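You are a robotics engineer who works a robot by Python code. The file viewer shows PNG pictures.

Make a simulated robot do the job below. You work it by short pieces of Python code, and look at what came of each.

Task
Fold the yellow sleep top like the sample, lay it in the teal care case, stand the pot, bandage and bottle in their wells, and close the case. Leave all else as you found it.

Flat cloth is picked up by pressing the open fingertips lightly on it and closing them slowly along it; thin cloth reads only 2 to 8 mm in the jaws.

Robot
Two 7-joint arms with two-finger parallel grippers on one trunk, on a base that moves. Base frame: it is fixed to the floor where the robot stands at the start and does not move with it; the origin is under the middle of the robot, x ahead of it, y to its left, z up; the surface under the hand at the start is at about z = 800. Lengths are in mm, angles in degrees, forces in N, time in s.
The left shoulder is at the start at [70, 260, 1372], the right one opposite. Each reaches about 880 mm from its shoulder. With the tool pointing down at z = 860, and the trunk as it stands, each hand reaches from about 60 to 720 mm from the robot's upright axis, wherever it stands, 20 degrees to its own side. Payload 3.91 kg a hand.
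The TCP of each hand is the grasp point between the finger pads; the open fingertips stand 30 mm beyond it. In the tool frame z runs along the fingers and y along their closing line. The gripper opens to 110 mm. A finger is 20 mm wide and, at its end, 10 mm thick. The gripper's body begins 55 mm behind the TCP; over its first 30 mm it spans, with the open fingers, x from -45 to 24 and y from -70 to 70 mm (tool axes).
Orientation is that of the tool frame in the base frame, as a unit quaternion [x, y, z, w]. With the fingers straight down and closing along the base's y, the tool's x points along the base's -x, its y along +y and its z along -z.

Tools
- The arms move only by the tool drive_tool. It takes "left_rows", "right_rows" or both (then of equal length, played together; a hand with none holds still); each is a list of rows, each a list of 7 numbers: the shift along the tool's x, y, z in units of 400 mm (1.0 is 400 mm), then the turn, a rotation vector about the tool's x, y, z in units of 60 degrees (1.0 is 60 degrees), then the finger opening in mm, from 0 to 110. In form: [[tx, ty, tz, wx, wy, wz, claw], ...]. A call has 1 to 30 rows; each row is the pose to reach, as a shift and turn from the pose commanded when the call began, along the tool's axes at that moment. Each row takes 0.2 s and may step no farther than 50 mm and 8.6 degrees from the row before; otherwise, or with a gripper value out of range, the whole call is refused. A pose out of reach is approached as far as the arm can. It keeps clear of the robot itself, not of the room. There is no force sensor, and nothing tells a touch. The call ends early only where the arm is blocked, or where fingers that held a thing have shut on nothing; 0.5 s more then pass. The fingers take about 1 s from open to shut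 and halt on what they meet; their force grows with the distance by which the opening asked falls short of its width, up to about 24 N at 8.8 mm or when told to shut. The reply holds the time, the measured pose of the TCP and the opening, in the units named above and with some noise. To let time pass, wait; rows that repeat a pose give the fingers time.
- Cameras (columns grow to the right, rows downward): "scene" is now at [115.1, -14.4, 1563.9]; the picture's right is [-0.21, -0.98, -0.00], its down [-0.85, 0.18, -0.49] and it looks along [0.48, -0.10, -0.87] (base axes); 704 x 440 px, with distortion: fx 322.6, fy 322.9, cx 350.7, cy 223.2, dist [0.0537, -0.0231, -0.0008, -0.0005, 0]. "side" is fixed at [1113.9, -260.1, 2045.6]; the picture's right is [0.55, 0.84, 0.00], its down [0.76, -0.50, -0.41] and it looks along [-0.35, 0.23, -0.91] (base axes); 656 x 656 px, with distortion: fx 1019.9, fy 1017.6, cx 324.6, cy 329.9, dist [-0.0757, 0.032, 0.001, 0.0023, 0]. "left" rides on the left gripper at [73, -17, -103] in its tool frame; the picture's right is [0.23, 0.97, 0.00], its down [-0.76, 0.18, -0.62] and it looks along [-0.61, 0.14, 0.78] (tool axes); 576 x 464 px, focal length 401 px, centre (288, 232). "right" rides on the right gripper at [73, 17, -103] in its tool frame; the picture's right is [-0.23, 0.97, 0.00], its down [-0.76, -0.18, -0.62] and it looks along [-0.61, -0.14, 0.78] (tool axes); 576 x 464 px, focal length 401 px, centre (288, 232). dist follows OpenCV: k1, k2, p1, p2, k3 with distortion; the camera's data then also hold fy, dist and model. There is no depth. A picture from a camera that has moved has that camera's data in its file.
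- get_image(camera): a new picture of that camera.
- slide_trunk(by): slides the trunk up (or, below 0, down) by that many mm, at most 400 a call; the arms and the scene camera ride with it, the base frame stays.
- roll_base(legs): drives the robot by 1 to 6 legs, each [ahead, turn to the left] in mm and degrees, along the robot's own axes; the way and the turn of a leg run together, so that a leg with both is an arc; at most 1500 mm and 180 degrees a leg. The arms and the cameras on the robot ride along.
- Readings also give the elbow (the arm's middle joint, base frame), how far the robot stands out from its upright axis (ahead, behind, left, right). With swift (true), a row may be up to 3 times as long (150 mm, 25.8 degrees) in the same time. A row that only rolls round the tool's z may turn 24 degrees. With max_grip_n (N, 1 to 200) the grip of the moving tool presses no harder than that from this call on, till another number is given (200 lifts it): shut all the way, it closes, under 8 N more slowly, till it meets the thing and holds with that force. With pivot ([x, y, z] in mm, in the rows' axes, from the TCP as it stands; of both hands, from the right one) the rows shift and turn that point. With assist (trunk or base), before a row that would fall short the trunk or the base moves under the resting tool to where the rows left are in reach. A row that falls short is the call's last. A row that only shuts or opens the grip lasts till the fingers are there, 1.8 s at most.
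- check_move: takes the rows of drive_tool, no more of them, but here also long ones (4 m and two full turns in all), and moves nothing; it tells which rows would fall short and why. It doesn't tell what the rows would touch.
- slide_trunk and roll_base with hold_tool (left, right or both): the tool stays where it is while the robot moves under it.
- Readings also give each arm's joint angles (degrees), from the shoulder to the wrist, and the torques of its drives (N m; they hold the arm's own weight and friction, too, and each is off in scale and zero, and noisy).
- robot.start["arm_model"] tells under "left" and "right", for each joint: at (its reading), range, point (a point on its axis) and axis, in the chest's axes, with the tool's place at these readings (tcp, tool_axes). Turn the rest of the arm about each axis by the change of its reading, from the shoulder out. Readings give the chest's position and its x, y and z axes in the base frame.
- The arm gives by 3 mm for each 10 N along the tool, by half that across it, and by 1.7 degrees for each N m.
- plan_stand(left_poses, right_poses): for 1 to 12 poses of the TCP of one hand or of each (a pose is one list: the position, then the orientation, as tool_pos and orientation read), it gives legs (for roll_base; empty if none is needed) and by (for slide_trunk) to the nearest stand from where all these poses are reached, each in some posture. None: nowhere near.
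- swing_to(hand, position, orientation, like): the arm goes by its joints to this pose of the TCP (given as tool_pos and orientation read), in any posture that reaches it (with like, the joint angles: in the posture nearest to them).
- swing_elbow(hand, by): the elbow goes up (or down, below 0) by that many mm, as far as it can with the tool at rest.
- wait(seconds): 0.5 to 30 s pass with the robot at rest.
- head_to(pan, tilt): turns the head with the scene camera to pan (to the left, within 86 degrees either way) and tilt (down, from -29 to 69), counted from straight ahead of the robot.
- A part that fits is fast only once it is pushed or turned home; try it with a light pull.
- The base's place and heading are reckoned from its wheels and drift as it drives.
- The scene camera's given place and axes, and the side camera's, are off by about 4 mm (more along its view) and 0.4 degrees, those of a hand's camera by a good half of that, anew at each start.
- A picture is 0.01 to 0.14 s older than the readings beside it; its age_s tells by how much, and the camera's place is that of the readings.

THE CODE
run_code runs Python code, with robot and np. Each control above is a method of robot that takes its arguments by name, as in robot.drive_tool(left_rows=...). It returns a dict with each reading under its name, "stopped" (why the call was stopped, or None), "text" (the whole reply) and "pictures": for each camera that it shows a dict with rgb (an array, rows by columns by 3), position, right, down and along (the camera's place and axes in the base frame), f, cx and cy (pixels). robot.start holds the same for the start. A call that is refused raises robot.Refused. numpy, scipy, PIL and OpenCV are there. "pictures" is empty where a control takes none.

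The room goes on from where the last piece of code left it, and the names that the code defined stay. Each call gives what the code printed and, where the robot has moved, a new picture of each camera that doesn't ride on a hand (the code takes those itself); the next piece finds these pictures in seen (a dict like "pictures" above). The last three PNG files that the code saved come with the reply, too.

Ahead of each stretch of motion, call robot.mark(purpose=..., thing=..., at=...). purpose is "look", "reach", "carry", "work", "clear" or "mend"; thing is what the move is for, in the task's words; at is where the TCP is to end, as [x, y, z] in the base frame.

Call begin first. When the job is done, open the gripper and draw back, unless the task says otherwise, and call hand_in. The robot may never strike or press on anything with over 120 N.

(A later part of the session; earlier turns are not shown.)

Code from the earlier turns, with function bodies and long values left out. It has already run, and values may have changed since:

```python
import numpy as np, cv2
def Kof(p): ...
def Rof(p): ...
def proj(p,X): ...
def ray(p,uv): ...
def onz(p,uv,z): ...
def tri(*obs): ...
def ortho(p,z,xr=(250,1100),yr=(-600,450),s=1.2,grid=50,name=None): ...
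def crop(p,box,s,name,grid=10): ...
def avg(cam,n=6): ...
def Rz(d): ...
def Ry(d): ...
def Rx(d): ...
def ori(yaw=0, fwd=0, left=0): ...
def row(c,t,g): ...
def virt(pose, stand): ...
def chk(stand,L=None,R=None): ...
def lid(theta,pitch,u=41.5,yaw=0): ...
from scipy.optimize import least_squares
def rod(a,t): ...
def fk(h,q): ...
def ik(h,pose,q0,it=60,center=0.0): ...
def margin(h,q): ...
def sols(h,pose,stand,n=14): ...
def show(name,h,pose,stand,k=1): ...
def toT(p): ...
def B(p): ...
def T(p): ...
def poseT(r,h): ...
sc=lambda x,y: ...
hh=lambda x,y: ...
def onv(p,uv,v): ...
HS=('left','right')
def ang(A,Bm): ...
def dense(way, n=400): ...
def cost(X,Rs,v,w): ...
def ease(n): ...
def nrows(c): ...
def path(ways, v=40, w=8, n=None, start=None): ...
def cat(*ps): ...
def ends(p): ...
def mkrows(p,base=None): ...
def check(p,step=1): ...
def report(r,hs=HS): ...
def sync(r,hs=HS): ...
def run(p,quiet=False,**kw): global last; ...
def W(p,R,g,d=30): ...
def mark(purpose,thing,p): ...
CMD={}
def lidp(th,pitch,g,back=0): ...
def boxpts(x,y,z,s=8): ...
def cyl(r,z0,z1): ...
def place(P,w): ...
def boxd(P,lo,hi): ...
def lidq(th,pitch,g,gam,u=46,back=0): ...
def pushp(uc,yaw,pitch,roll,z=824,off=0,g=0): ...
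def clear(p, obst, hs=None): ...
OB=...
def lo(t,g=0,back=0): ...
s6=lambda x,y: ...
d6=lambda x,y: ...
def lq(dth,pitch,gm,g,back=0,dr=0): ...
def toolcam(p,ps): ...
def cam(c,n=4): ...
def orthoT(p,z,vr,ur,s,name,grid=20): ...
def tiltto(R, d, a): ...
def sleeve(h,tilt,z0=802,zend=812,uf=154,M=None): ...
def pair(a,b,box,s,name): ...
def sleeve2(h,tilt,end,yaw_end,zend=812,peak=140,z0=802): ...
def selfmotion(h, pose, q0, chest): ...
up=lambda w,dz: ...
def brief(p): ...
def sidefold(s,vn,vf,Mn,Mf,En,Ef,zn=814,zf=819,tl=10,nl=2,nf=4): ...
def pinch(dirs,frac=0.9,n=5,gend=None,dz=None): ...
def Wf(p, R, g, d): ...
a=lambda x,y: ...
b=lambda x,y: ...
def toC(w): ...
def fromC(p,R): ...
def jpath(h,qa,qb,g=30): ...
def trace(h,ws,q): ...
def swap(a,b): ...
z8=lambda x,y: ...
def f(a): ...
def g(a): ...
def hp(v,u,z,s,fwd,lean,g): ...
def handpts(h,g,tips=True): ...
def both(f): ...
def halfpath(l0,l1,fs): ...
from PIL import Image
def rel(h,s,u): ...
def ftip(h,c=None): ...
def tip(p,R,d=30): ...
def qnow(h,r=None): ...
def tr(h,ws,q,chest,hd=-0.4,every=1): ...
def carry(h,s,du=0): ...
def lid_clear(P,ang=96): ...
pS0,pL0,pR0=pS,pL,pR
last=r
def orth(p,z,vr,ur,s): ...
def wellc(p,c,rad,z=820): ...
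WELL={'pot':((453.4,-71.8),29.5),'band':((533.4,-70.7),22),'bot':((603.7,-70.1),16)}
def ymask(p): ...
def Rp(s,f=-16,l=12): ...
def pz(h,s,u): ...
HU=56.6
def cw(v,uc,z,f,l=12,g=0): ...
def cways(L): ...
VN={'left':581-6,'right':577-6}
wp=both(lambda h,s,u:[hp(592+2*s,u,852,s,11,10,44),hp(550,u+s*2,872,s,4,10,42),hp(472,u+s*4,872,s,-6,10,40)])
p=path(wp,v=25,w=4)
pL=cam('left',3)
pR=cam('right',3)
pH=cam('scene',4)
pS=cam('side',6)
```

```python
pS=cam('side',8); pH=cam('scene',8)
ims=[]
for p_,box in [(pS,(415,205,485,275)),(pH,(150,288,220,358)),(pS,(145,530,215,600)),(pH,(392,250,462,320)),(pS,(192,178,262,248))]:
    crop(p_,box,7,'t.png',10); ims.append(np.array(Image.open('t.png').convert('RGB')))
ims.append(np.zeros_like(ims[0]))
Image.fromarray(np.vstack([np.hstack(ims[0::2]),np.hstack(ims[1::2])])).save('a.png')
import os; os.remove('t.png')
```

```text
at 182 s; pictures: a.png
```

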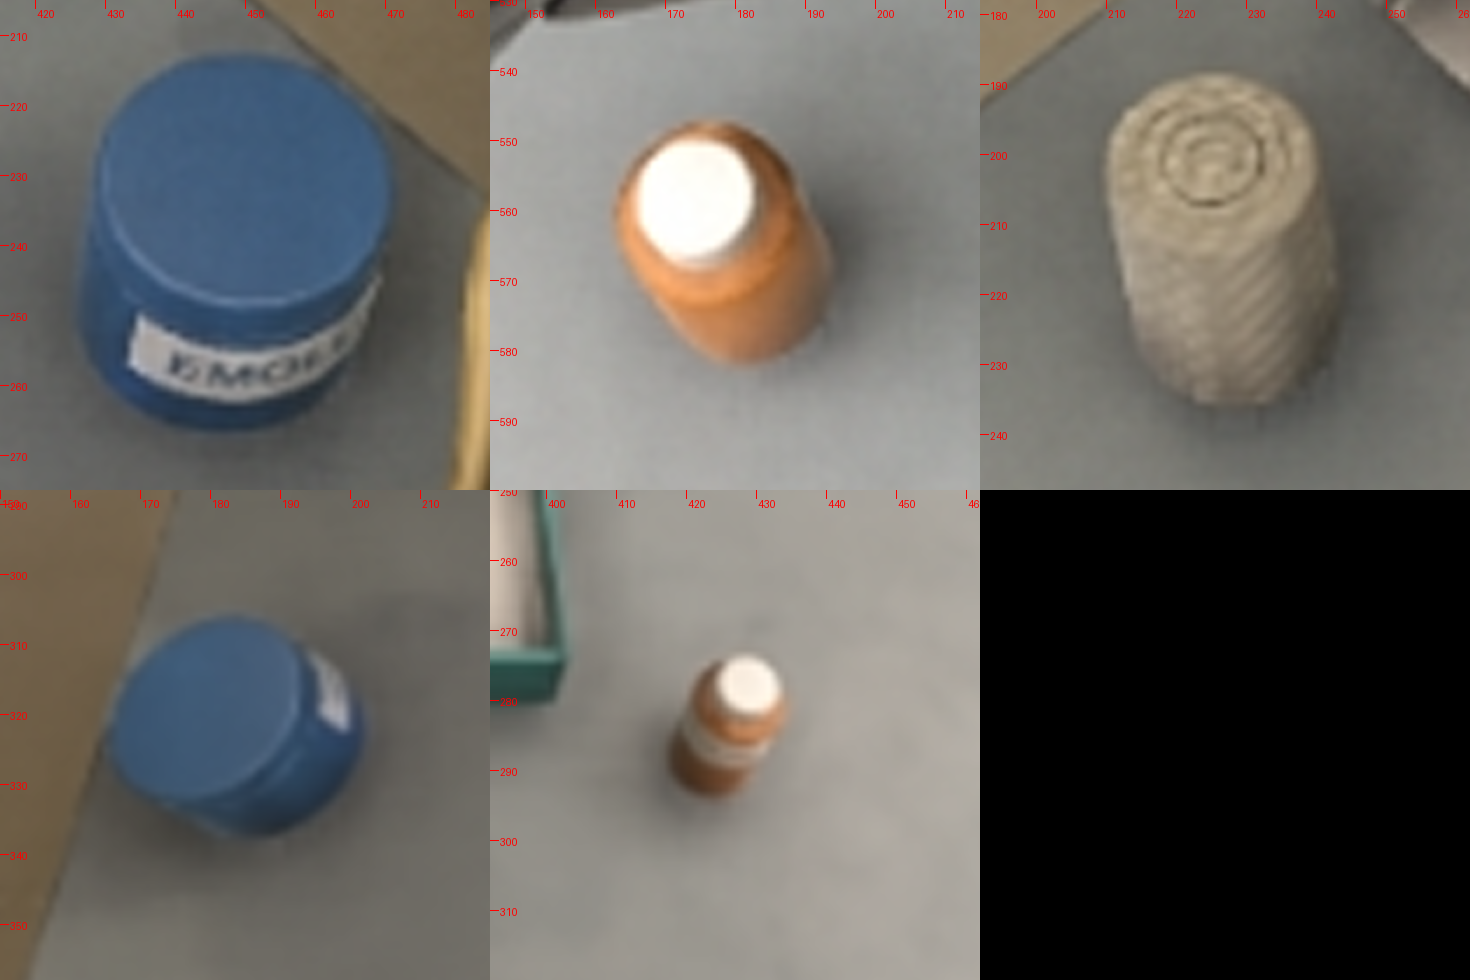

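```python
from scipy.ndimage import map_coordinates, gaussian_filter
from scipy.spatial import ConvexHull
from PIL import ImageDraw
def circ(v,u,r,z,n=72):
    a_=np.linspace(0,2*np.pi,n,endpoint=False); return np.c_[v+r*np.cos(a_),u+r*np.sin(a_),np.full(n,z)]
def edges(p,uv,nrm,R=3.0,sig=0.6):
    im=np.asarray(p['rgb']).astype(float); ts=np.arange(-R-1,R+1.01,0.25)
    X=uv[:,None,0]+ts*nrm[:,None,0]; Y=uv[:,None,1]+ts*nrm[:,None,1]
    S=np.stack([map_coordinates(im[...,c],[Y,X],order=3,mode='nearest') for c in range(3)],-1)
    G=np.linalg.norm(gaussian_filter(S,(0,sig*4,0),order=(0,1,0)),axis=-1)[:,4:-4]; ts=ts[4:-4]
    k=G.argmax(1); return ts[k],G.max(1)*4,(k>0)&(k<len(ts)-1)
def outline(p,v,u,r,z0,z1,n=72):
    # silhouette points of a cylinder (3D), or a single circle where z0==z1
    if z0==z1: return circ(v,u,r,z0,n)
    P=np.vstack([circ(v,u,r,z0,n),circ(v,u,r,z1,n)]); uv=np.array(proj(p,P)); idx=ConvexHull(uv).vertices; out=[]
    for i,j in zip(idx,np.roll(idx,-1)):
        m=max(1,int(np.linalg.norm(uv[i]-uv[j])/2.5))
        out+= [P[i]+(P[j]-P[i])*t for t in np.arange(m)/m]
    return np.array(out)
def fitcyl(ps,x0,free=(0,1,2,4),Rs=(4,3,2,2),mask=None,gmin=3,single=False):
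    x=np.array(x0,float)
    for R_ in Rs:
        obs=[]
        for p in ps:
            P=outline(p,x[0],x[1],x[2],x[3],x[3] if single else x[4]); uv=np.array(proj(p,P))
            t=np.roll(uv,-1,0)-np.roll(uv,1,0); nr=np.c_[t[:,1],-t[:,0]]; nr/=np.linalg.norm(nr,axis=1)[:,None]
            d,g,ok=edges(p,uv,nr,R_); ok&=g>gmin; H_,W_=np.asarray(p['rgb']).shape[:2]
            ok&=(uv[:,0]>5)&(uv[:,0]<W_-5)&(uv[:,1]>5)&(uv[:,1]<H_-5)
            if mask is not None: ok&=mask(p,uv,P)
            rad=(P[:,:2]-x[:2])/x[2]; fz=np.zeros(len(P)) if single else (P[:,2]-x[3])/(x[4]-x[3])
            obs.append((p,rad[ok],fz[ok],(uv+d[:,None]*nr)[ok],nr[ok]))
        def res(y):
            z=x.copy(); z[list(free)]=y; o=[]
            for p,rad,fz,e,nr in obs:
                P=np.c_[z[:2]+rad*z[2],z[3]+fz*(z[4]-z[3])]; o.append(((np.array(proj(p,P))-e)*nr).sum(1))
            return np.concatenate(o)
        s_=least_squares(res,x[list(free)],loss='cauchy',f_scale=0.5); x[list(free)]=s_.x
    return x.round(1),round(float(np.median(np.abs(s_.fun))),2),len(s_.fun)
def draw(p,cyls,box,s,name):
    im=Image.fromarray(np.clip(np.asarray(p['rgb']),0,255).astype(np.uint8)).crop(box).resize((int((box[2]-box[0])*s),int((box[3]-box[1])*s)),Image.BICUBIC); d=ImageDraw.Draw(im)
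    for c in cyls:
        for z in {c[3],c[4]}:
            for q in np.array(proj(p,circ(c[0],c[1],c[2],z,60))):
                x_,y_=(q[0]+.5-box[0])*s,(q[1]+.5-box[1])*s; d.ellipse((x_-1,y_-1,x_+1,y_+1),fill=(255,0,0))
    if name: im.save(name)
    return np.array(im)
IT={'pot':(300,368,28,800,845),'band':(59,181,20,800,860),'bot':(384,-186,15,800,855)}
for k,x0 in IT.items():
    print(k,'side',fitcyl([pS],x0), 'scene',fitcyl([pH],x0) if k!='band' else '')
for k,(c,rad) in WELL.items():
    print(k,fitcyl([pH],(c[0],c[1],rad,820,820),free=(0,1,2),single=True), fitcyl([pS0],(c[0],c[1],rad,820,820),free=(0,1,2),single=True))
```

```text
pot side (array([299.7, 371.2,  27.7, 800. , 853.5]), 0.22, 79) scene (array([301.1, 369.8,  27.5, 800. , 852.7]), 0.08, 74)
band side (array([ 58.1, 181. ,  20.6, 800. , 857.6]), 0.25, 84) scene 
bot side (array([ 383.4, -184.5,   15.1,  800. ,  846.1]), 0.21, 72) scene (array([ 383.3, -182.4,   13.3,  800. ,  862. ]), 0.24, 75)
pot (array([454.3, -71.3,  29.6, 820. , 820. ]), 0.01, 72) (array([453.4, -71.5,  29.9, 820. , 820. ]), 0.01, 72)
band (array([534.4, -70.6,  21.6, 820. , 820. ]), 0.01, 71) (array([533.5, -70.6,  22. , 820. , 820. ]), 0.01, 72)
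bot (array([607.3, -67.1,  16.7, 820. , 820. ]), 0.27, 65) (array([603.7, -69.8,  16.1, 820. , 820. ]), 0.01, 72)
at 182 s; pictures: none, as the robot has not moved
```

```python
ch=np.array([-22.8,-3.5,1372.]); HD=-0.5
def Rg(s,psi,lean): return Rz(s*psi)@ori(-90*s,0,-s*lean)
def G(s,pt,psi,lean,g,d=14): 
    R=Rg(s,psi,lean); return (np.array(pt,float)-R[:,2]*(30-d),R,g)
def seq(h,L,q=None,every=100,show_=True):
    q=qnow(h) if q is None else q; prev=CMD[h]
    for name,w in L:
        ws=path({h:[w]},start={h:prev})[h]; worst=0
        for x in ws:
            q,e,a_,J=ik(h,(Rz(-HD)@(x[0]-ch),Rz(-HD)@x[1]),q); worst=max(worst,e)
        if show_: print(h[0],name,q.round(),'err',round(float(worst),1),'el',(J[3]+ch).round())
        prev=w
    return q
for lean in (15,):
  for psi0 in (0,45):
    print('lean',lean,'psi',psi0)
    seq('left',[('hover',G(1,(300,370,900),psi0,lean,76)),('pot',G(1,(300,370,839),psi0,lean,76)),('up',G(1,(330,300,910),psi0,lean,76)),('over',G(1,(454,-71,900),50,lean,0)),('well',G(1,(454,-71,842),50,lean,0)),('up',G(1,(440,-50,910),50,lean,0)),
        ('hover',G(1,(58,181,900),psi0,lean,0)),('band',G(1,(58,181,843),psi0,lean,0)),('up',G(1,(150,150,920),psi0,lean,0)),('over',G(1,(534,-71,900),50,lean,0)),('well',G(1,(534,-71,846),50,lean,0))])
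for psi0 in (0,45):
    seq('right',[('park',G(-1,(350,-260,930),psi0,15,0)),('bottle',G(-1,(383,-184,838),psi0,15,0)),('over',G(-1,(604,-70,900),65,15,0)),('well',G(-1,(604,-70,841),65,15,0))])
w=G(-1,(604,-70,841),65,15,40); print(lid_clear(place(handpts('right',40),w)), w[1].round(2))
w=G(-1,(604,-70,890),65,15,40); print(lid_clear(place(handpts('right',40),w)))
```

```text
lean 15 psi 0
l hover [  71.   70. -116.  118.  -42.  -13.   38.] err 0.0 el [ 188.  604. 1309.]
l pot [  63.   65. -117.  109.  -33.  -13.   33.] err 0.0 el [ 206.  588. 1276.]
l up [  73.   59. -114.  120.  -46.  -17.   51.] err 0.0 el [ 251.  568. 1297.]
l over [  70.   -3. -103.   81.  -63.  -28.  130.] err 0.0 el [ 399.  207. 1238.]
l well [  65.   -4. -107.   72.  -54.  -28.  122.] err 0.0 el [ 383.  200. 1204.]
l up [  71.    0. -102.   88.  -66.  -30.  133.] err 0.0 el [ 402.  230. 1240.]
l hover [  15.   53. -106.  143.    0.  -73.   10.] err 10.2 el [ 105.  541. 1127.]
l band [  12.   52. -102.  134.    1.  -67.    8.] err 0.0 el [  92.  535. 1117.]
l up [  73.   16. -146.  143.  -30.  -61.   94.] err 7.9 el [ 391.  346. 1238.]
l over [  84.  -12. -132.   67.  -40.   -1.  136.] err 0.3 el [ 408.  153. 1316.]
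l well [  77.  -15. -136.   57.  -36.    0.  132.] err 0.0 el [ 393.  140. 1269.]
lean 15 psi 45
l hover [  62.   74. -111.  125.  -35.  -29.   78.] err 0.0 el [ 162.  612. 1300.]
l pot [  55.   68. -113.  115.  -24.  -29.   71.] err 0.0 el [ 177.  598. 1266.]
l up [  67.   61. -110.  127.  -44.  -35.   95.] err 0.0 el [ 234.  574. 1279.]
l over [  71.   -3. -104.   81.  -62.  -27.  130.] err 0.0 el [ 400.  206. 1241.]
l well [  65.   -4. -108.   72.  -54.  -27.  122.] err 0.0 el [ 384.  199. 1207.]
l up [  71.    0. -103.   88.  -65.  -29.  134.] err 0.0 el [ 403.  229. 1243.]
l hover [  43.   20. -146.  143.  -29. -101.  126.] err 14.3 el [ 276.  373. 1092.]
l band [  43.   16. -146.  134.  -46.  -94.  146.] err 0.1 el [ 279.  346. 1085.]
l up [-24.  30. -45. 143.  -0. -91.   8.] err 14.9 el [ -73.  427. 1054.]
l over [ 26. -18. -28.  71.   7. -87. -14.] err 6.5 el [ 228.  126. 1065.]
l well [ 26. -18. -27.  61.   6. -77. -14.] err 0.0 el [ 226.  125. 1064.]
r park [  78.   50. -114.  121.  -50.  -17.   61.] err 0.0 el [ 302. -536. 1304.]
r bottle [  67.   34. -114.  102.  -42.  -18.   59.] err 0.0 el [ 347. -451. 1234.]
r over [ 72.   6. -98.  59. -58. -17. 113.] err 0.0 el [ 406. -274. 1249.]
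r well [  66.    2. -101.   47.  -51.  -14.  107.] err 0.0 el [ 392. -249. 1215.]
r park [  72.   51. -109.  127.  -53.  -35.  109.] err 0.0 el [ 293. -538. 1280.]
r bottle [  62.   35. -109.  108.  -45.  -37.  103.] err 0.2 el [ 330. -457. 1208.]
r over [ 72.   6. -99.  59. -57. -16. 114.] err 0.0 el [ 407. -273. 1252.]
r well [  67.    2. -103.   48.  -50.  -13.  108.] err 0.0 el [ 393. -248. 1217.]
{'top': 56.5, 'wl': 225.4, 'wr': 17.5, 'wf': 69.0, 'wb': 22.3} [[-0.9 -0.4  0.2]
 [-0.4  0.9  0.1]
 [-0.3  0.  -1. ]]
{'top': 61.6, 'wl': 227.2, 'wr': 22.6, 'wf': 57.4, 'wb': 40.6}
at 182 s; pictures: none, as the robot has not moved
```

```python
OB['top']=((430,8,800),(618,188,838)); OB['sample']=((412,250,800),(600,435,825)); OB['pot']=((272,342,800),(329,399,854)); OB['case']=((401,-131,800),(648,212,841))
wp={'left':[G(1,(425,225,905),8,12,52),G(1,(330,345,905),21,15,72),G(1,(298,375,886),25,15,78)],
    'right':[G(-1,(450,-35,912),10,11,42),G(-1,(400,-160,925),32,14,46),G(-1,(364,-216,912),42,15,50)]}
p=path(wp,v=38,w=6); print(len(p['left'])); brief(p); clear(p,OB)
```

```text
9
{'hands': (95.0, 0), 'l-case': (33.1, 0), 'l-pot': (16.0, 8), 'l-top': (36.1, 0), 'r-case': (35.4, 0), 'r-bottle': (35.4, 8), 'r-top': (38.4, 0)}
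at 182 s; pictures: scene, side
```

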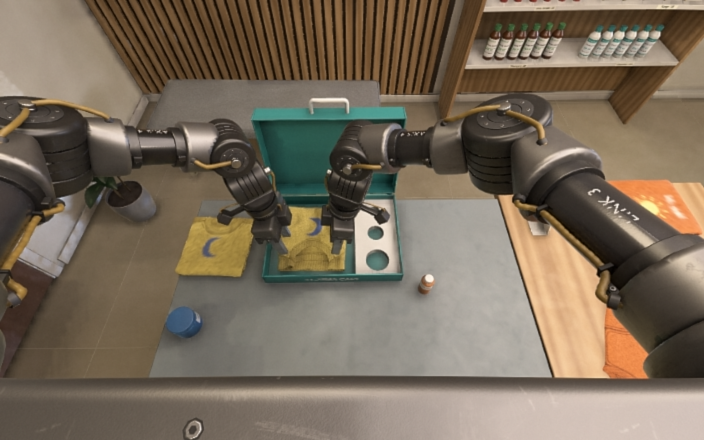

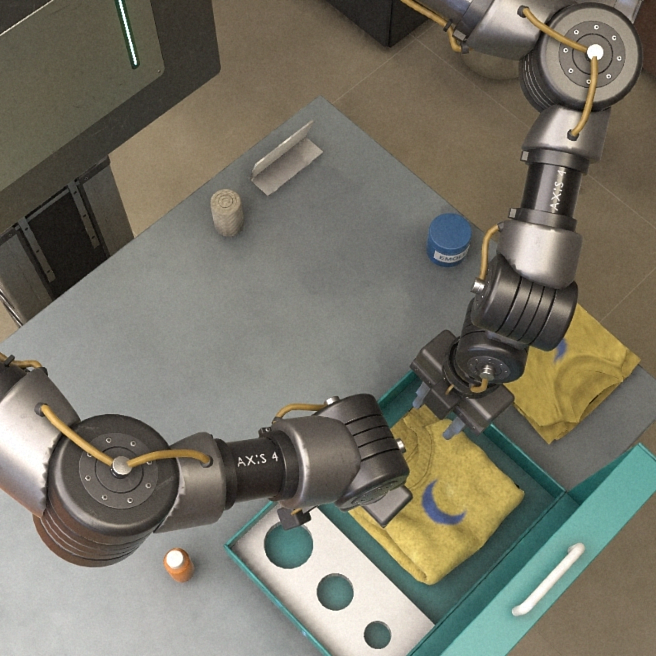

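```python
wl=[onz(pH,uv,0).round() for uv in [(20,268),(62,228),(98,195),(50,275)]]; print(wl, onz(pS,(388,45),0).round(), onz(pS,(500,60),0).round())
assert min(w[1] for w in wl)>900
mark('reach','pot',G(1,(300.4,370.5,839),25,15,78)[0])
r=run(p)
pL=cam('left',4); pR=cam('right',4); pH=cam('scene',6); pS=cam('side',6)
pair(pL,pR,(0,0,576,340),1.6,'b.png')
orthoT(pS,818,(390,660),(-150,460),2.2,'a.png')
```

```text
[array([ 818., 1687.,    0.]), array([1057., 1585.,    0.]), array([1284., 1482.,    0.]), array([ 778., 1518.,    0.])] [-456. 1086.    0.] [-227. 1257.    0.]
left: tcp [296.2 378.7 902. ] tip [299.6 371.6 873. ] err [-0.1 -0.1  0.5] ang 0.2 gap 78.8 q [  65.   73. -114.  120.  -34.  -21.   57.] el [ 172.  608. 1301.] tq [7.59, 6.14, 4.05, 2.06, 0.47, 0.03, 0.21]
right: tcp [ 360.9 -218.9  928.1] tip [ 366.1 -213.   899.2] err [-0.4  0.2  0.6] ang 0.3 gap 50.7 q [  71.   42. -110.  123.  -53.  -36.  110.] el [ 322. -500. 1263.] tq [18.71, 1.35, 5.52, 2.95, 0.48, 0.0, -0.14]
t 184.6 stopped None chest [ -23.1   -3.6 1371.6]
at 185 s; pictures: scene, side, b.png, a.png
```

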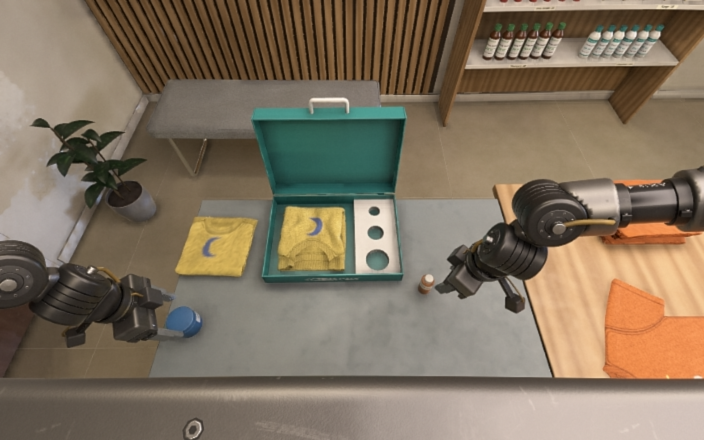

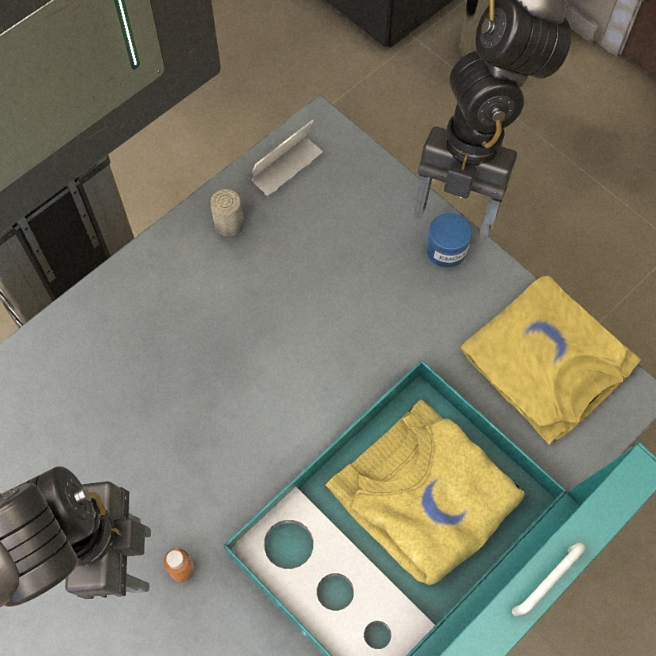

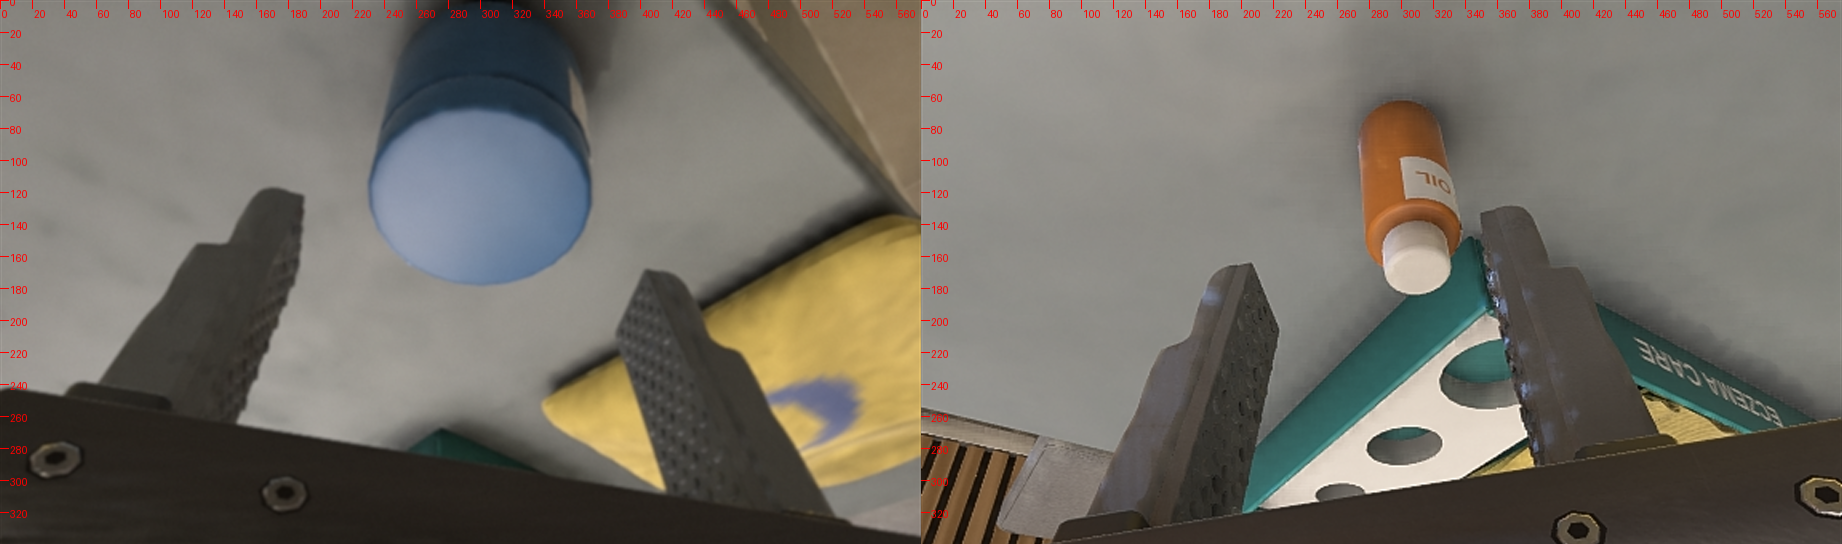

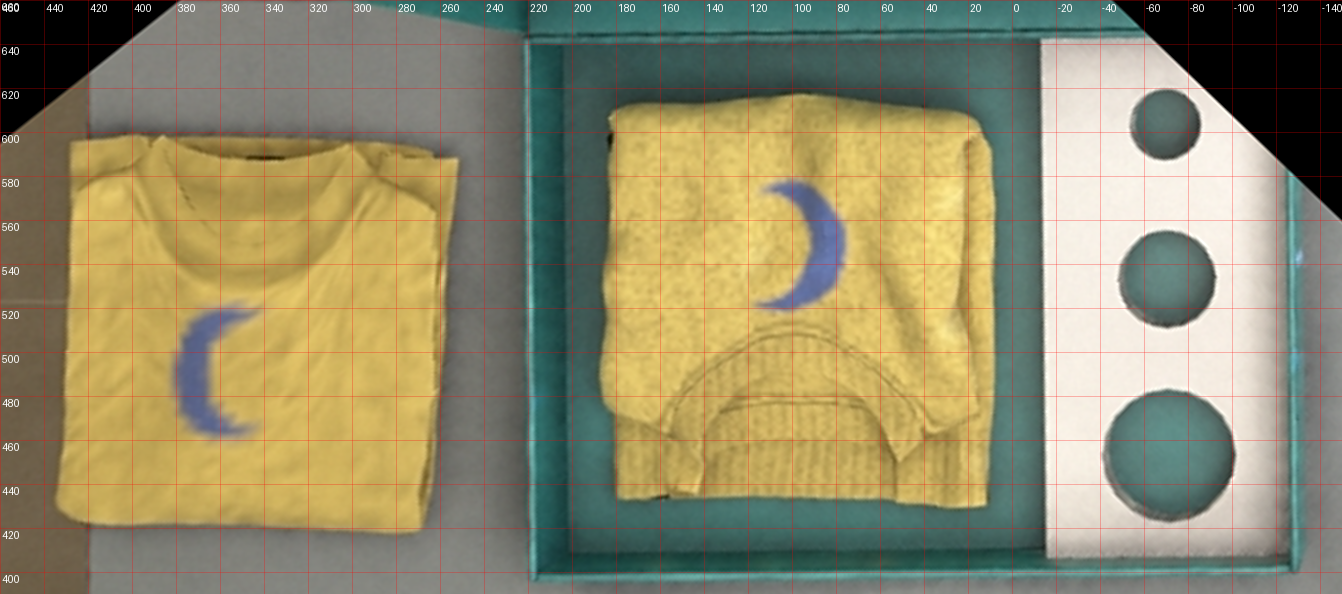

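```python
for z in (851,853,855):
    print(z,'L',fitcyl([pL],(300,370.5,27.5,z,z),free=(0,1,2),single=True,Rs=(8,5,3,2)),'S',fitcyl([pS],(300,371,27.5,z,z),free=(0,1,2),single=True,Rs=(2,2,1.5),gmin=1.5),'H',fitcyl([pH],(301,370,27.5,z,z),free=(0,1,2),single=True,Rs=(2,2,1.5),gmin=1.5))
for z in (866,869,872):
    print(z,'R',fitcyl([pR],(383.5,-183.5,9,z,z),free=(0,1,2),single=True,Rs=(8,5,3,2),gmin=1.5),'S',fitcyl([pS],(383.5,-183.5,9,z,z),free=(0,1,2),single=True,Rs=(3,2,1.5)),'H',fitcyl([pH],(383.5,-183.5,9,z,z),free=(0,1,2),single=True,Rs=(3,2,1.5)))
body=lambda p,uv,P: (P[:,2]<845)
bt=fitcyl([pR],(383.5,-183.5,14,800,853),free=(0,1,2),mask=body,Rs=(8,5,3,2)); print(bt)
print('band well R',fitcyl([pR],(534,-70.6,22,820,820),free=(0,1,2),single=True,Rs=(4,3,2)))
a1=draw(pR,[tuple(bt[0])],(240,40,400,200),5,None); a2=draw(pL,[(300.4,370.5,27.5,800,853)],(200,0,400,200),4,None)
Image.fromarray(np.hstack([a1,a2])).save('a.png')
```

```text
851 L (array([300.6, 371.2,  27.5, 851. , 851. ]), 0.28, 66) S (array([299.4, 371.4,  28.5, 851. , 851. ]), 0.02, 72) H (array([301. , 370.1,  28.5, 851. , 851. ]), 0.21, 62)
853 L (array([299.6, 372.5,  27.1, 853. , 853. ]), 0.33, 66) S (array([300.1, 370.4,  28.5, 853. , 853. ]), 0.03, 72) H (array([300.3, 369.2,  28.5, 853. , 853. ]), 0.12, 59)
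855 L (array([298.7, 373.8,  26.7, 855. , 855. ]), 0.33, 66) S (array([300.7, 369.4,  28.4, 855. , 855. ]), 0.02, 72) H (array([299.7, 368.1,  28.3, 855. , 855. ]), 0.13, 60)
866 R (array([ 384. , -182.5,   10. ,  866. ,  866. ]), 0.24, 67) S (array([ 382.9, -184.8,    9.7,  866. ,  866. ]), 0.01, 68) H (array([ 384.3, -184.2,    9.4,  866. ,  866. ]), 0.02, 72)
869 R (array([ 381.8, -184.6,    9.8,  869. ,  869. ]), 0.24, 67) S (array([ 383.7, -184.9,    9.7,  869. ,  869. ]), 0.05, 69) H (array([ 383.1, -183.4,    9.4,  869. ,  869. ]), 0.0, 72)
872 R (array([ 379.7, -186.7,    9.5,  872. ,  872. ]), 0.24, 67) S (array([ 384.5, -185. ,    9.6,  872. ,  872. ]), 0.03, 69) H (array([ 381.9, -182.7,    9.3,  872. ,  872. ]), 0.02, 72)
(array([ 383.3, -183.5,   14.9,  800. ,  853. ]), 0.27, 73)
band well R (array([532.7, -70.8,  21.9, 820. , 820. ]), 0.02, 72)
at 185 s; pictures: a.png
```

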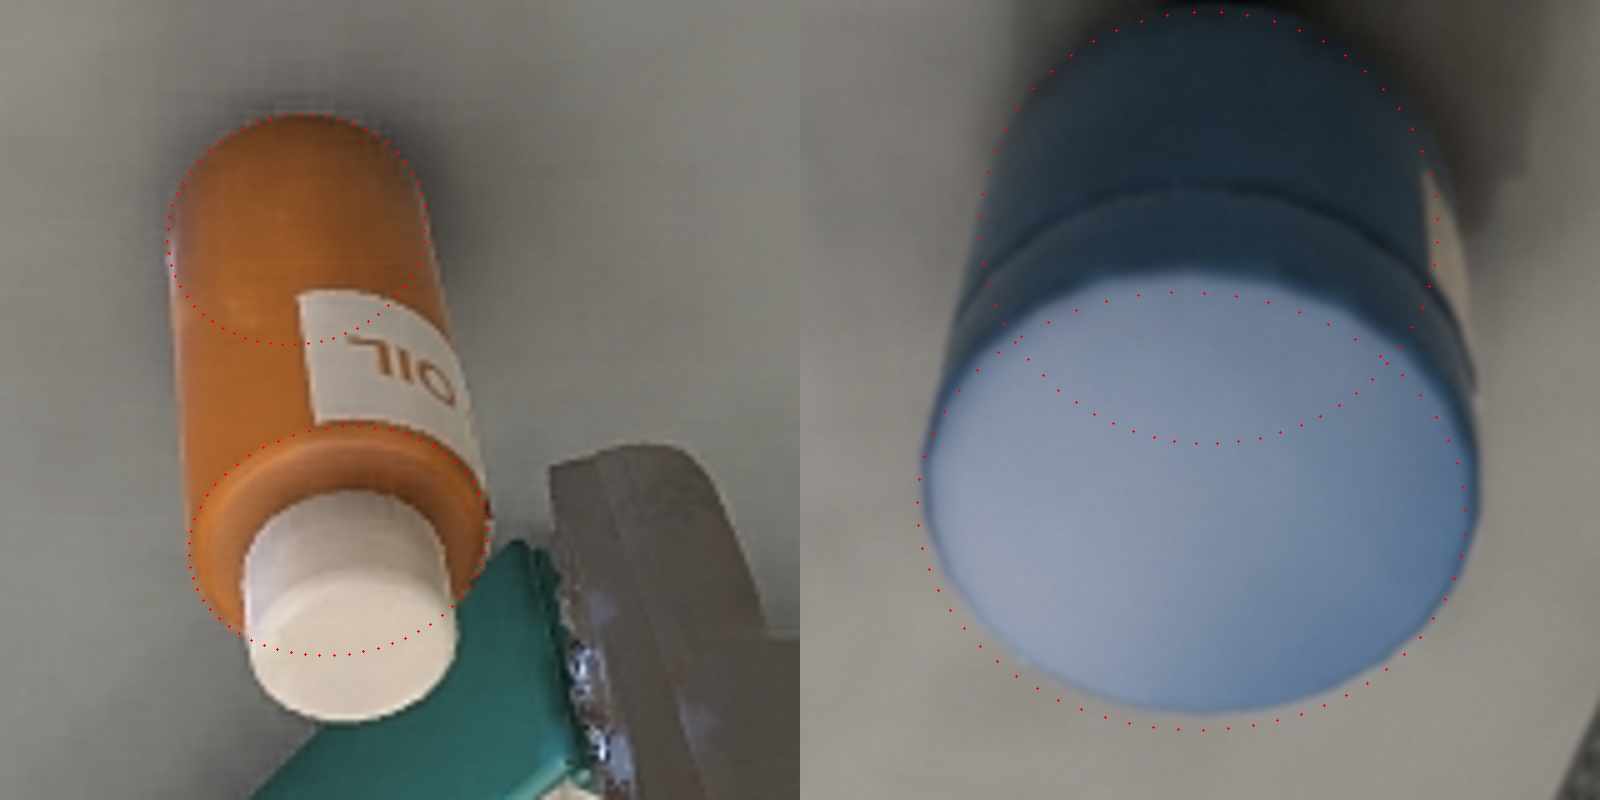

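```python
POT=(300.4,371.0,837)
w1=G(1,POT,25,15,74)
p=path({'left':[w1]},v=16,w=4); p['left']+= [(w1[0],w1[1],0)]
print(len(p['left']))
mark('reach','pot',w1[0])
r=run(p,max_grip_n=15)
pL=cam('left',4); pS=cam('side',4)
a1=draw(pL,[(300.4,371,28,800,851)],(100,40,500,340),2.5,'a.png')
```

```text
6
left: tcp [299.1 375.1 853. ] tip [302.4 368.  824. ] err [0.4 0.3 0.5] ang 0.2 gap 57.2 q [  58.   68. -114.  112.  -27.  -21.   53.] el [ 189.  595. 1271.] tq [8.98, 8.12, 3.91, 2.46, 0.18, 0.27, 0.2]
t 187.1 stopped None chest [ -22.9   -3.5 1371.6]
at 187 s; pictures: scene, side, a.png
```

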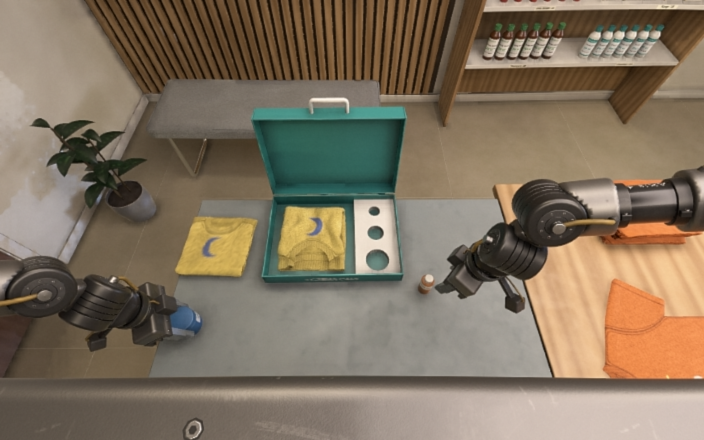

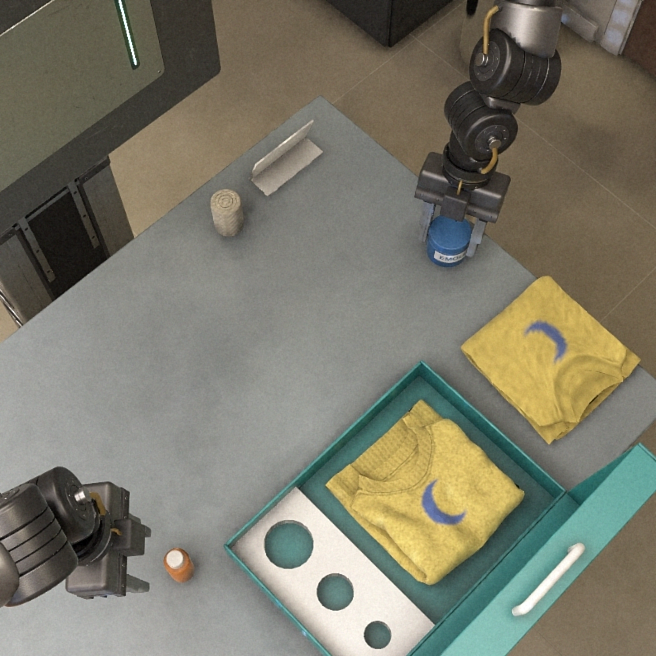

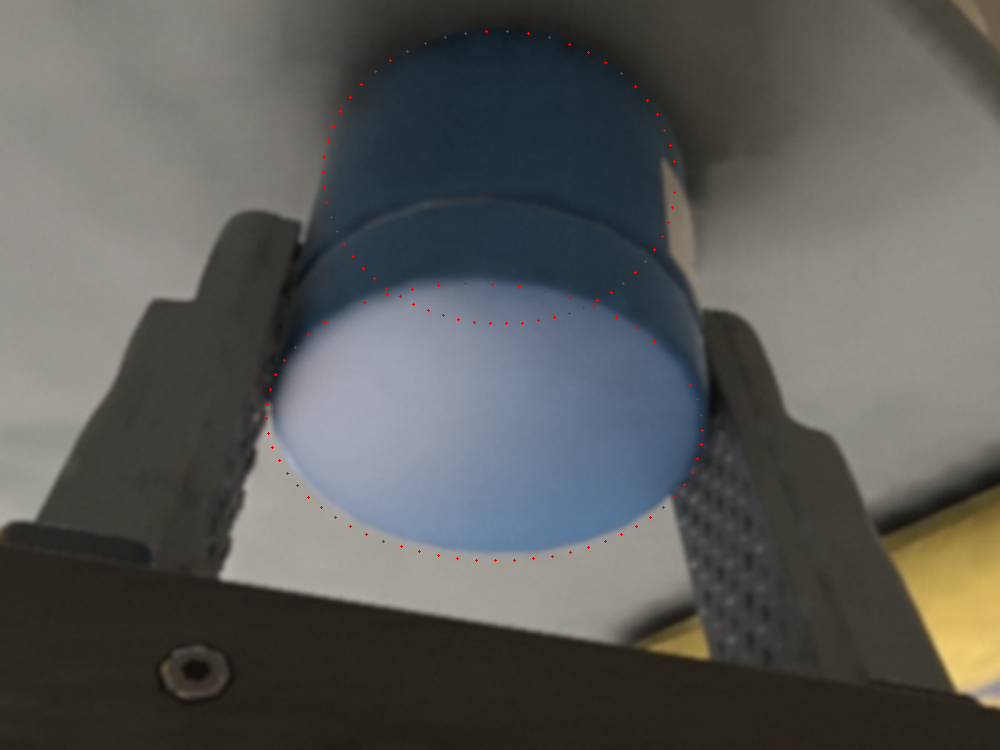

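```python
pLpot=pL; Tpot=poseT(last,'left')
WP=np.array([453.6,-71.5])
wp={'left':[G(1,(303,364,872),26,15,0),G(1,(335,280,905),31,15,0),G(1,(410,70,912),43,15,0),G(1,(449,-55,897),49,15,0),G(1,(WP[0],WP[1],875),50,15,0)]}
p=path(wp,v=36,w=5); print(len(p['left'])); brief(p); clear(p,OB)
for w in p['left']: print((w[0]+w[1][:,2]*16-[0,0,37]).round(),end='')
```

```text
16
{'hands': (74.0, 15), 'l-table': (40.1, 0), 'l-case': (17.9, 15), 'l-pot': (-13.9, 0), 'l-top': (53.2, 12)}
[301. 369. 819.][308. 351. 847.][320. 321. 860.][332. 289. 867.][344. 256. 870.][356. 223. 871.][368. 190. 873.][380. 157. 874.][392. 124. 875.][403.  91. 875.][414.  57. 875.][425.  24. 873.][435.  -9. 870.][445. -42. 864.][452. -65. 850.][454. -72. 838.]
at 187 s; pictures: scene, side
```

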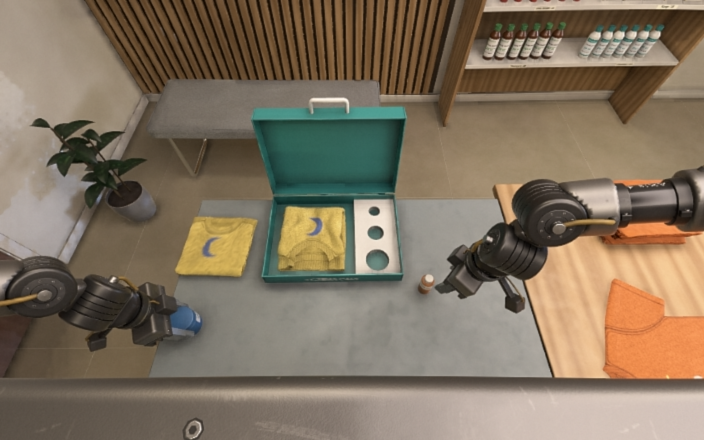

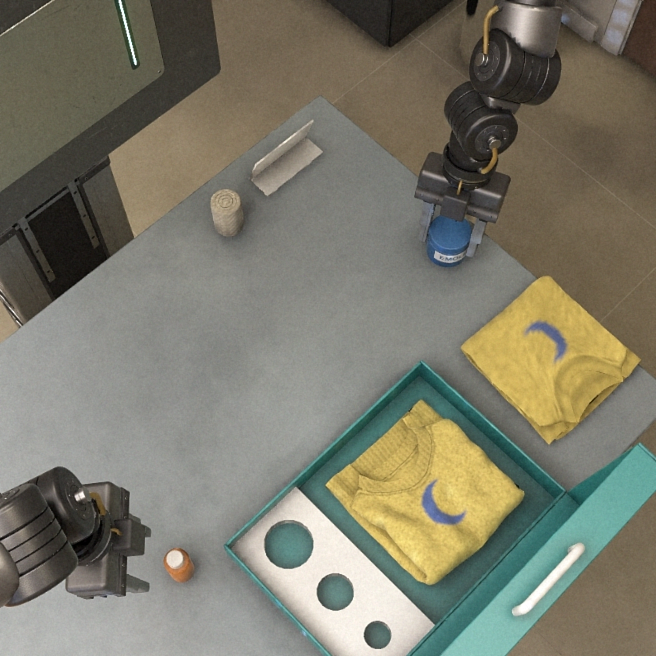

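```python
mark('carry','pot',G(1,(WP[0],WP[1],840),50,15,0)[0])
r=run(p,max_grip_n=15)
pL=cam('left',5); pS=cam('side',5); pH=cam('scene',5)
# where the pot would be if it kept its place in the hand
def ride(T0,T1,P): return T1[0]+T1[1]@(T0[1].T@(np.array(P,float)-T0[0]))
T1=poseT(last,'left'); b0=ride(Tpot,T1,(300.4,371,800)); b1=ride(Tpot,T1,(300.4,371,851)); print(b0.round(1),b1.round(1))
a1=draw(pL,[(b0[0],b0[1],28,b0[2],b1[2]),(WP[0],WP[1],29.9,820,820)],(130,0,470,290),3,None)
a0=draw(pLpot,[(300.4,371,28,800,851)],(130,0,470,290),3,None)
Image.fromarray(np.hstack([a1,a0])).save('a.png')
```

```text
left: tcp [450.7 -68.9 891.6] tip [456.7 -74.  862.7] err [ 0.2 -0.   1.1] ang 0.3 gap 57.2 q [  69.   -4. -107.   78.  -58.  -27.  128.] el [ 397.  200. 1230.] tq [18.2, -3.82, 6.74, 1.67, 0.36, -0.13, 0.15]
t 191.0 stopped None chest [ -22.8   -3.7 1371.8]
[453.5 -72.3 838.6] [453.6 -72.  889.6]
at 191 s; pictures: scene, side
```

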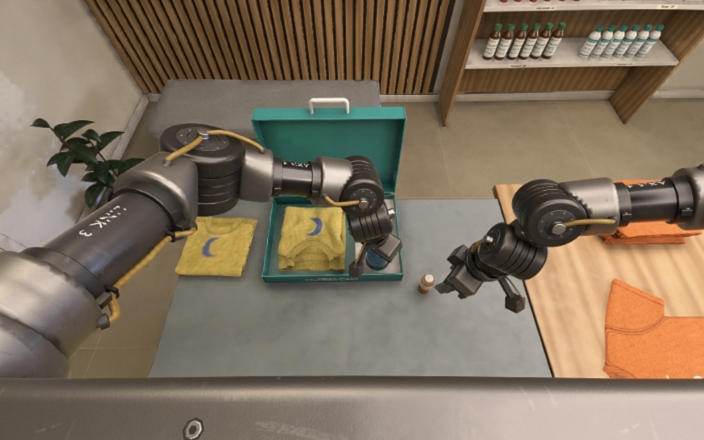

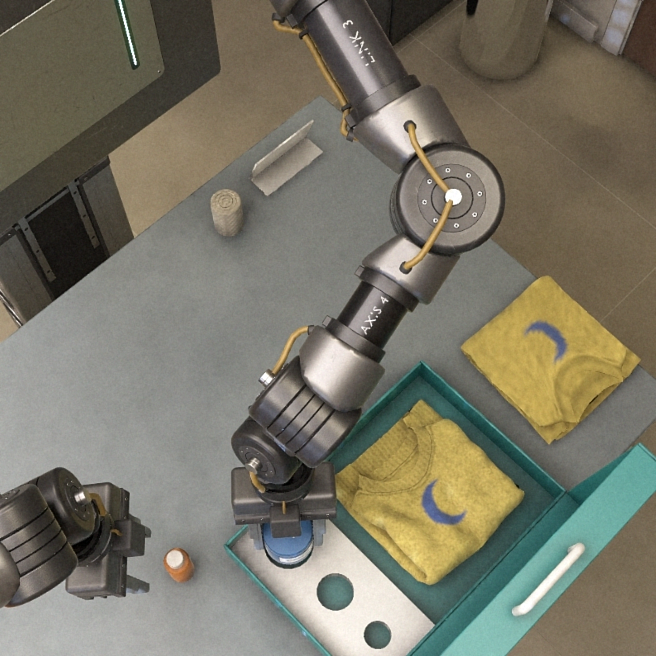

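```python
Image.fromarray(np.hstack([a1,a0])).save('pot1.png')
print('well',fitcyl([pL],(WP[0],WP[1],29.9,820,820),free=(0,1),single=True,mask=lambda p,uv,P: uv[:,1]<70,Rs=(5,3,2)))
print('pot',fitcyl([pL],(b0[0],b0[1],28,b0[2],b1[2]),free=(0,1,2),mask=lambda p,uv,P: uv[:,1]<125,Rs=(4,3,2)))
print('band well',fitcyl([pL],(533.5,-70.6,22,820,820),free=(0,1,2),single=True,mask=lambda p,uv,P: uv[:,1]<150,Rs=(5,3,2)))
```

```text
well (array([454. , -73.4,  29.9, 820. , 820. ]), 0.26, 27)
pot (array([453.1, -71.9,  28.1, 838.6, 889.6]), 0.3, 74)
numpy/_core/fromnumeric.py:3860: RuntimeWarning: Mean of empty slice.
  return _methods._mean(a, axis=axis, dtype=dtype,
numpy/_core/_methods.py:144: RuntimeWarning: invalid value encountered in scalar divide
  ret = ret.dtype.type(ret / rcount)
band well (array([533.5, -70.6,  22. , 820. , 820. ]), nan, 0)
at 191 s; pictures: none, as the robot has not moved
```

View /tmp

```text
4.0K	/tmp
```

```python
print(os.getcwd(), a1.shape, a0.shape, a1.dtype)
a1=draw(pL,[(453.1,-71.9,28.1,838.6,889.6),(WP[0],WP[1],29.9,820,820)],(130,0,470,290),3,'b.png')
```

```text
/workdir/runs/start0 (870, 1020, 3) (870, 1020, 3) uint8
at 191 s; pictures: b.png
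```

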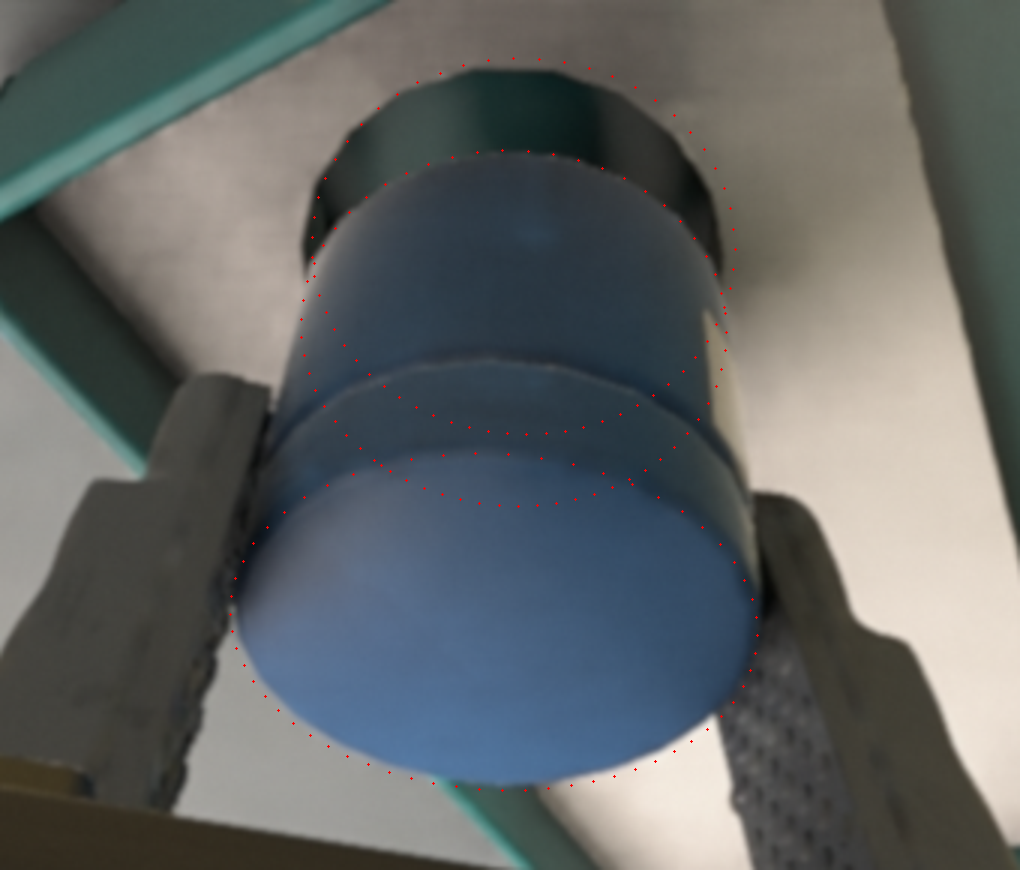

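```python
WP2=WP+[0.5,-1.2]
wp={'left':[G(1,(WP2[0],WP2[1],863),50,15,0),G(1,(WP2[0],WP2[1],840),50,15,0)]}
p=path(wp,v=8,w=4); print(len(p['left']))
r=run(p,max_grip_n=15)
pL=cam('left',4); T1=poseT(last,'left'); b0=ride(Tpot,T1,(300.4,371,800)); b1=ride(Tpot,T1,(300.4,371,851)); print(b0.round(1))
a1=draw(pL,[(b0[0],b0[1],28,b0[2],b1[2])],(130,0,470,290),3,'b.png')
```

```text
6
left: tcp [451.3 -70.  857. ] tip [457.3 -75.1 828.1] err [0.3 0.  1.5] ang 0.2 gap 57.5 q [  66.   -5. -108.   72.  -54.  -27.  122.] el [ 386.  193. 1208.] tq [17.36, -3.98, 5.76, 0.99, 0.37, -0.06, 0.18]
t 192.4 stopped None chest [ -22.9   -3.8 1371.8]
[454.1 -73.3 804. ]
at 192 s; pictures: scene, side, b.png
```

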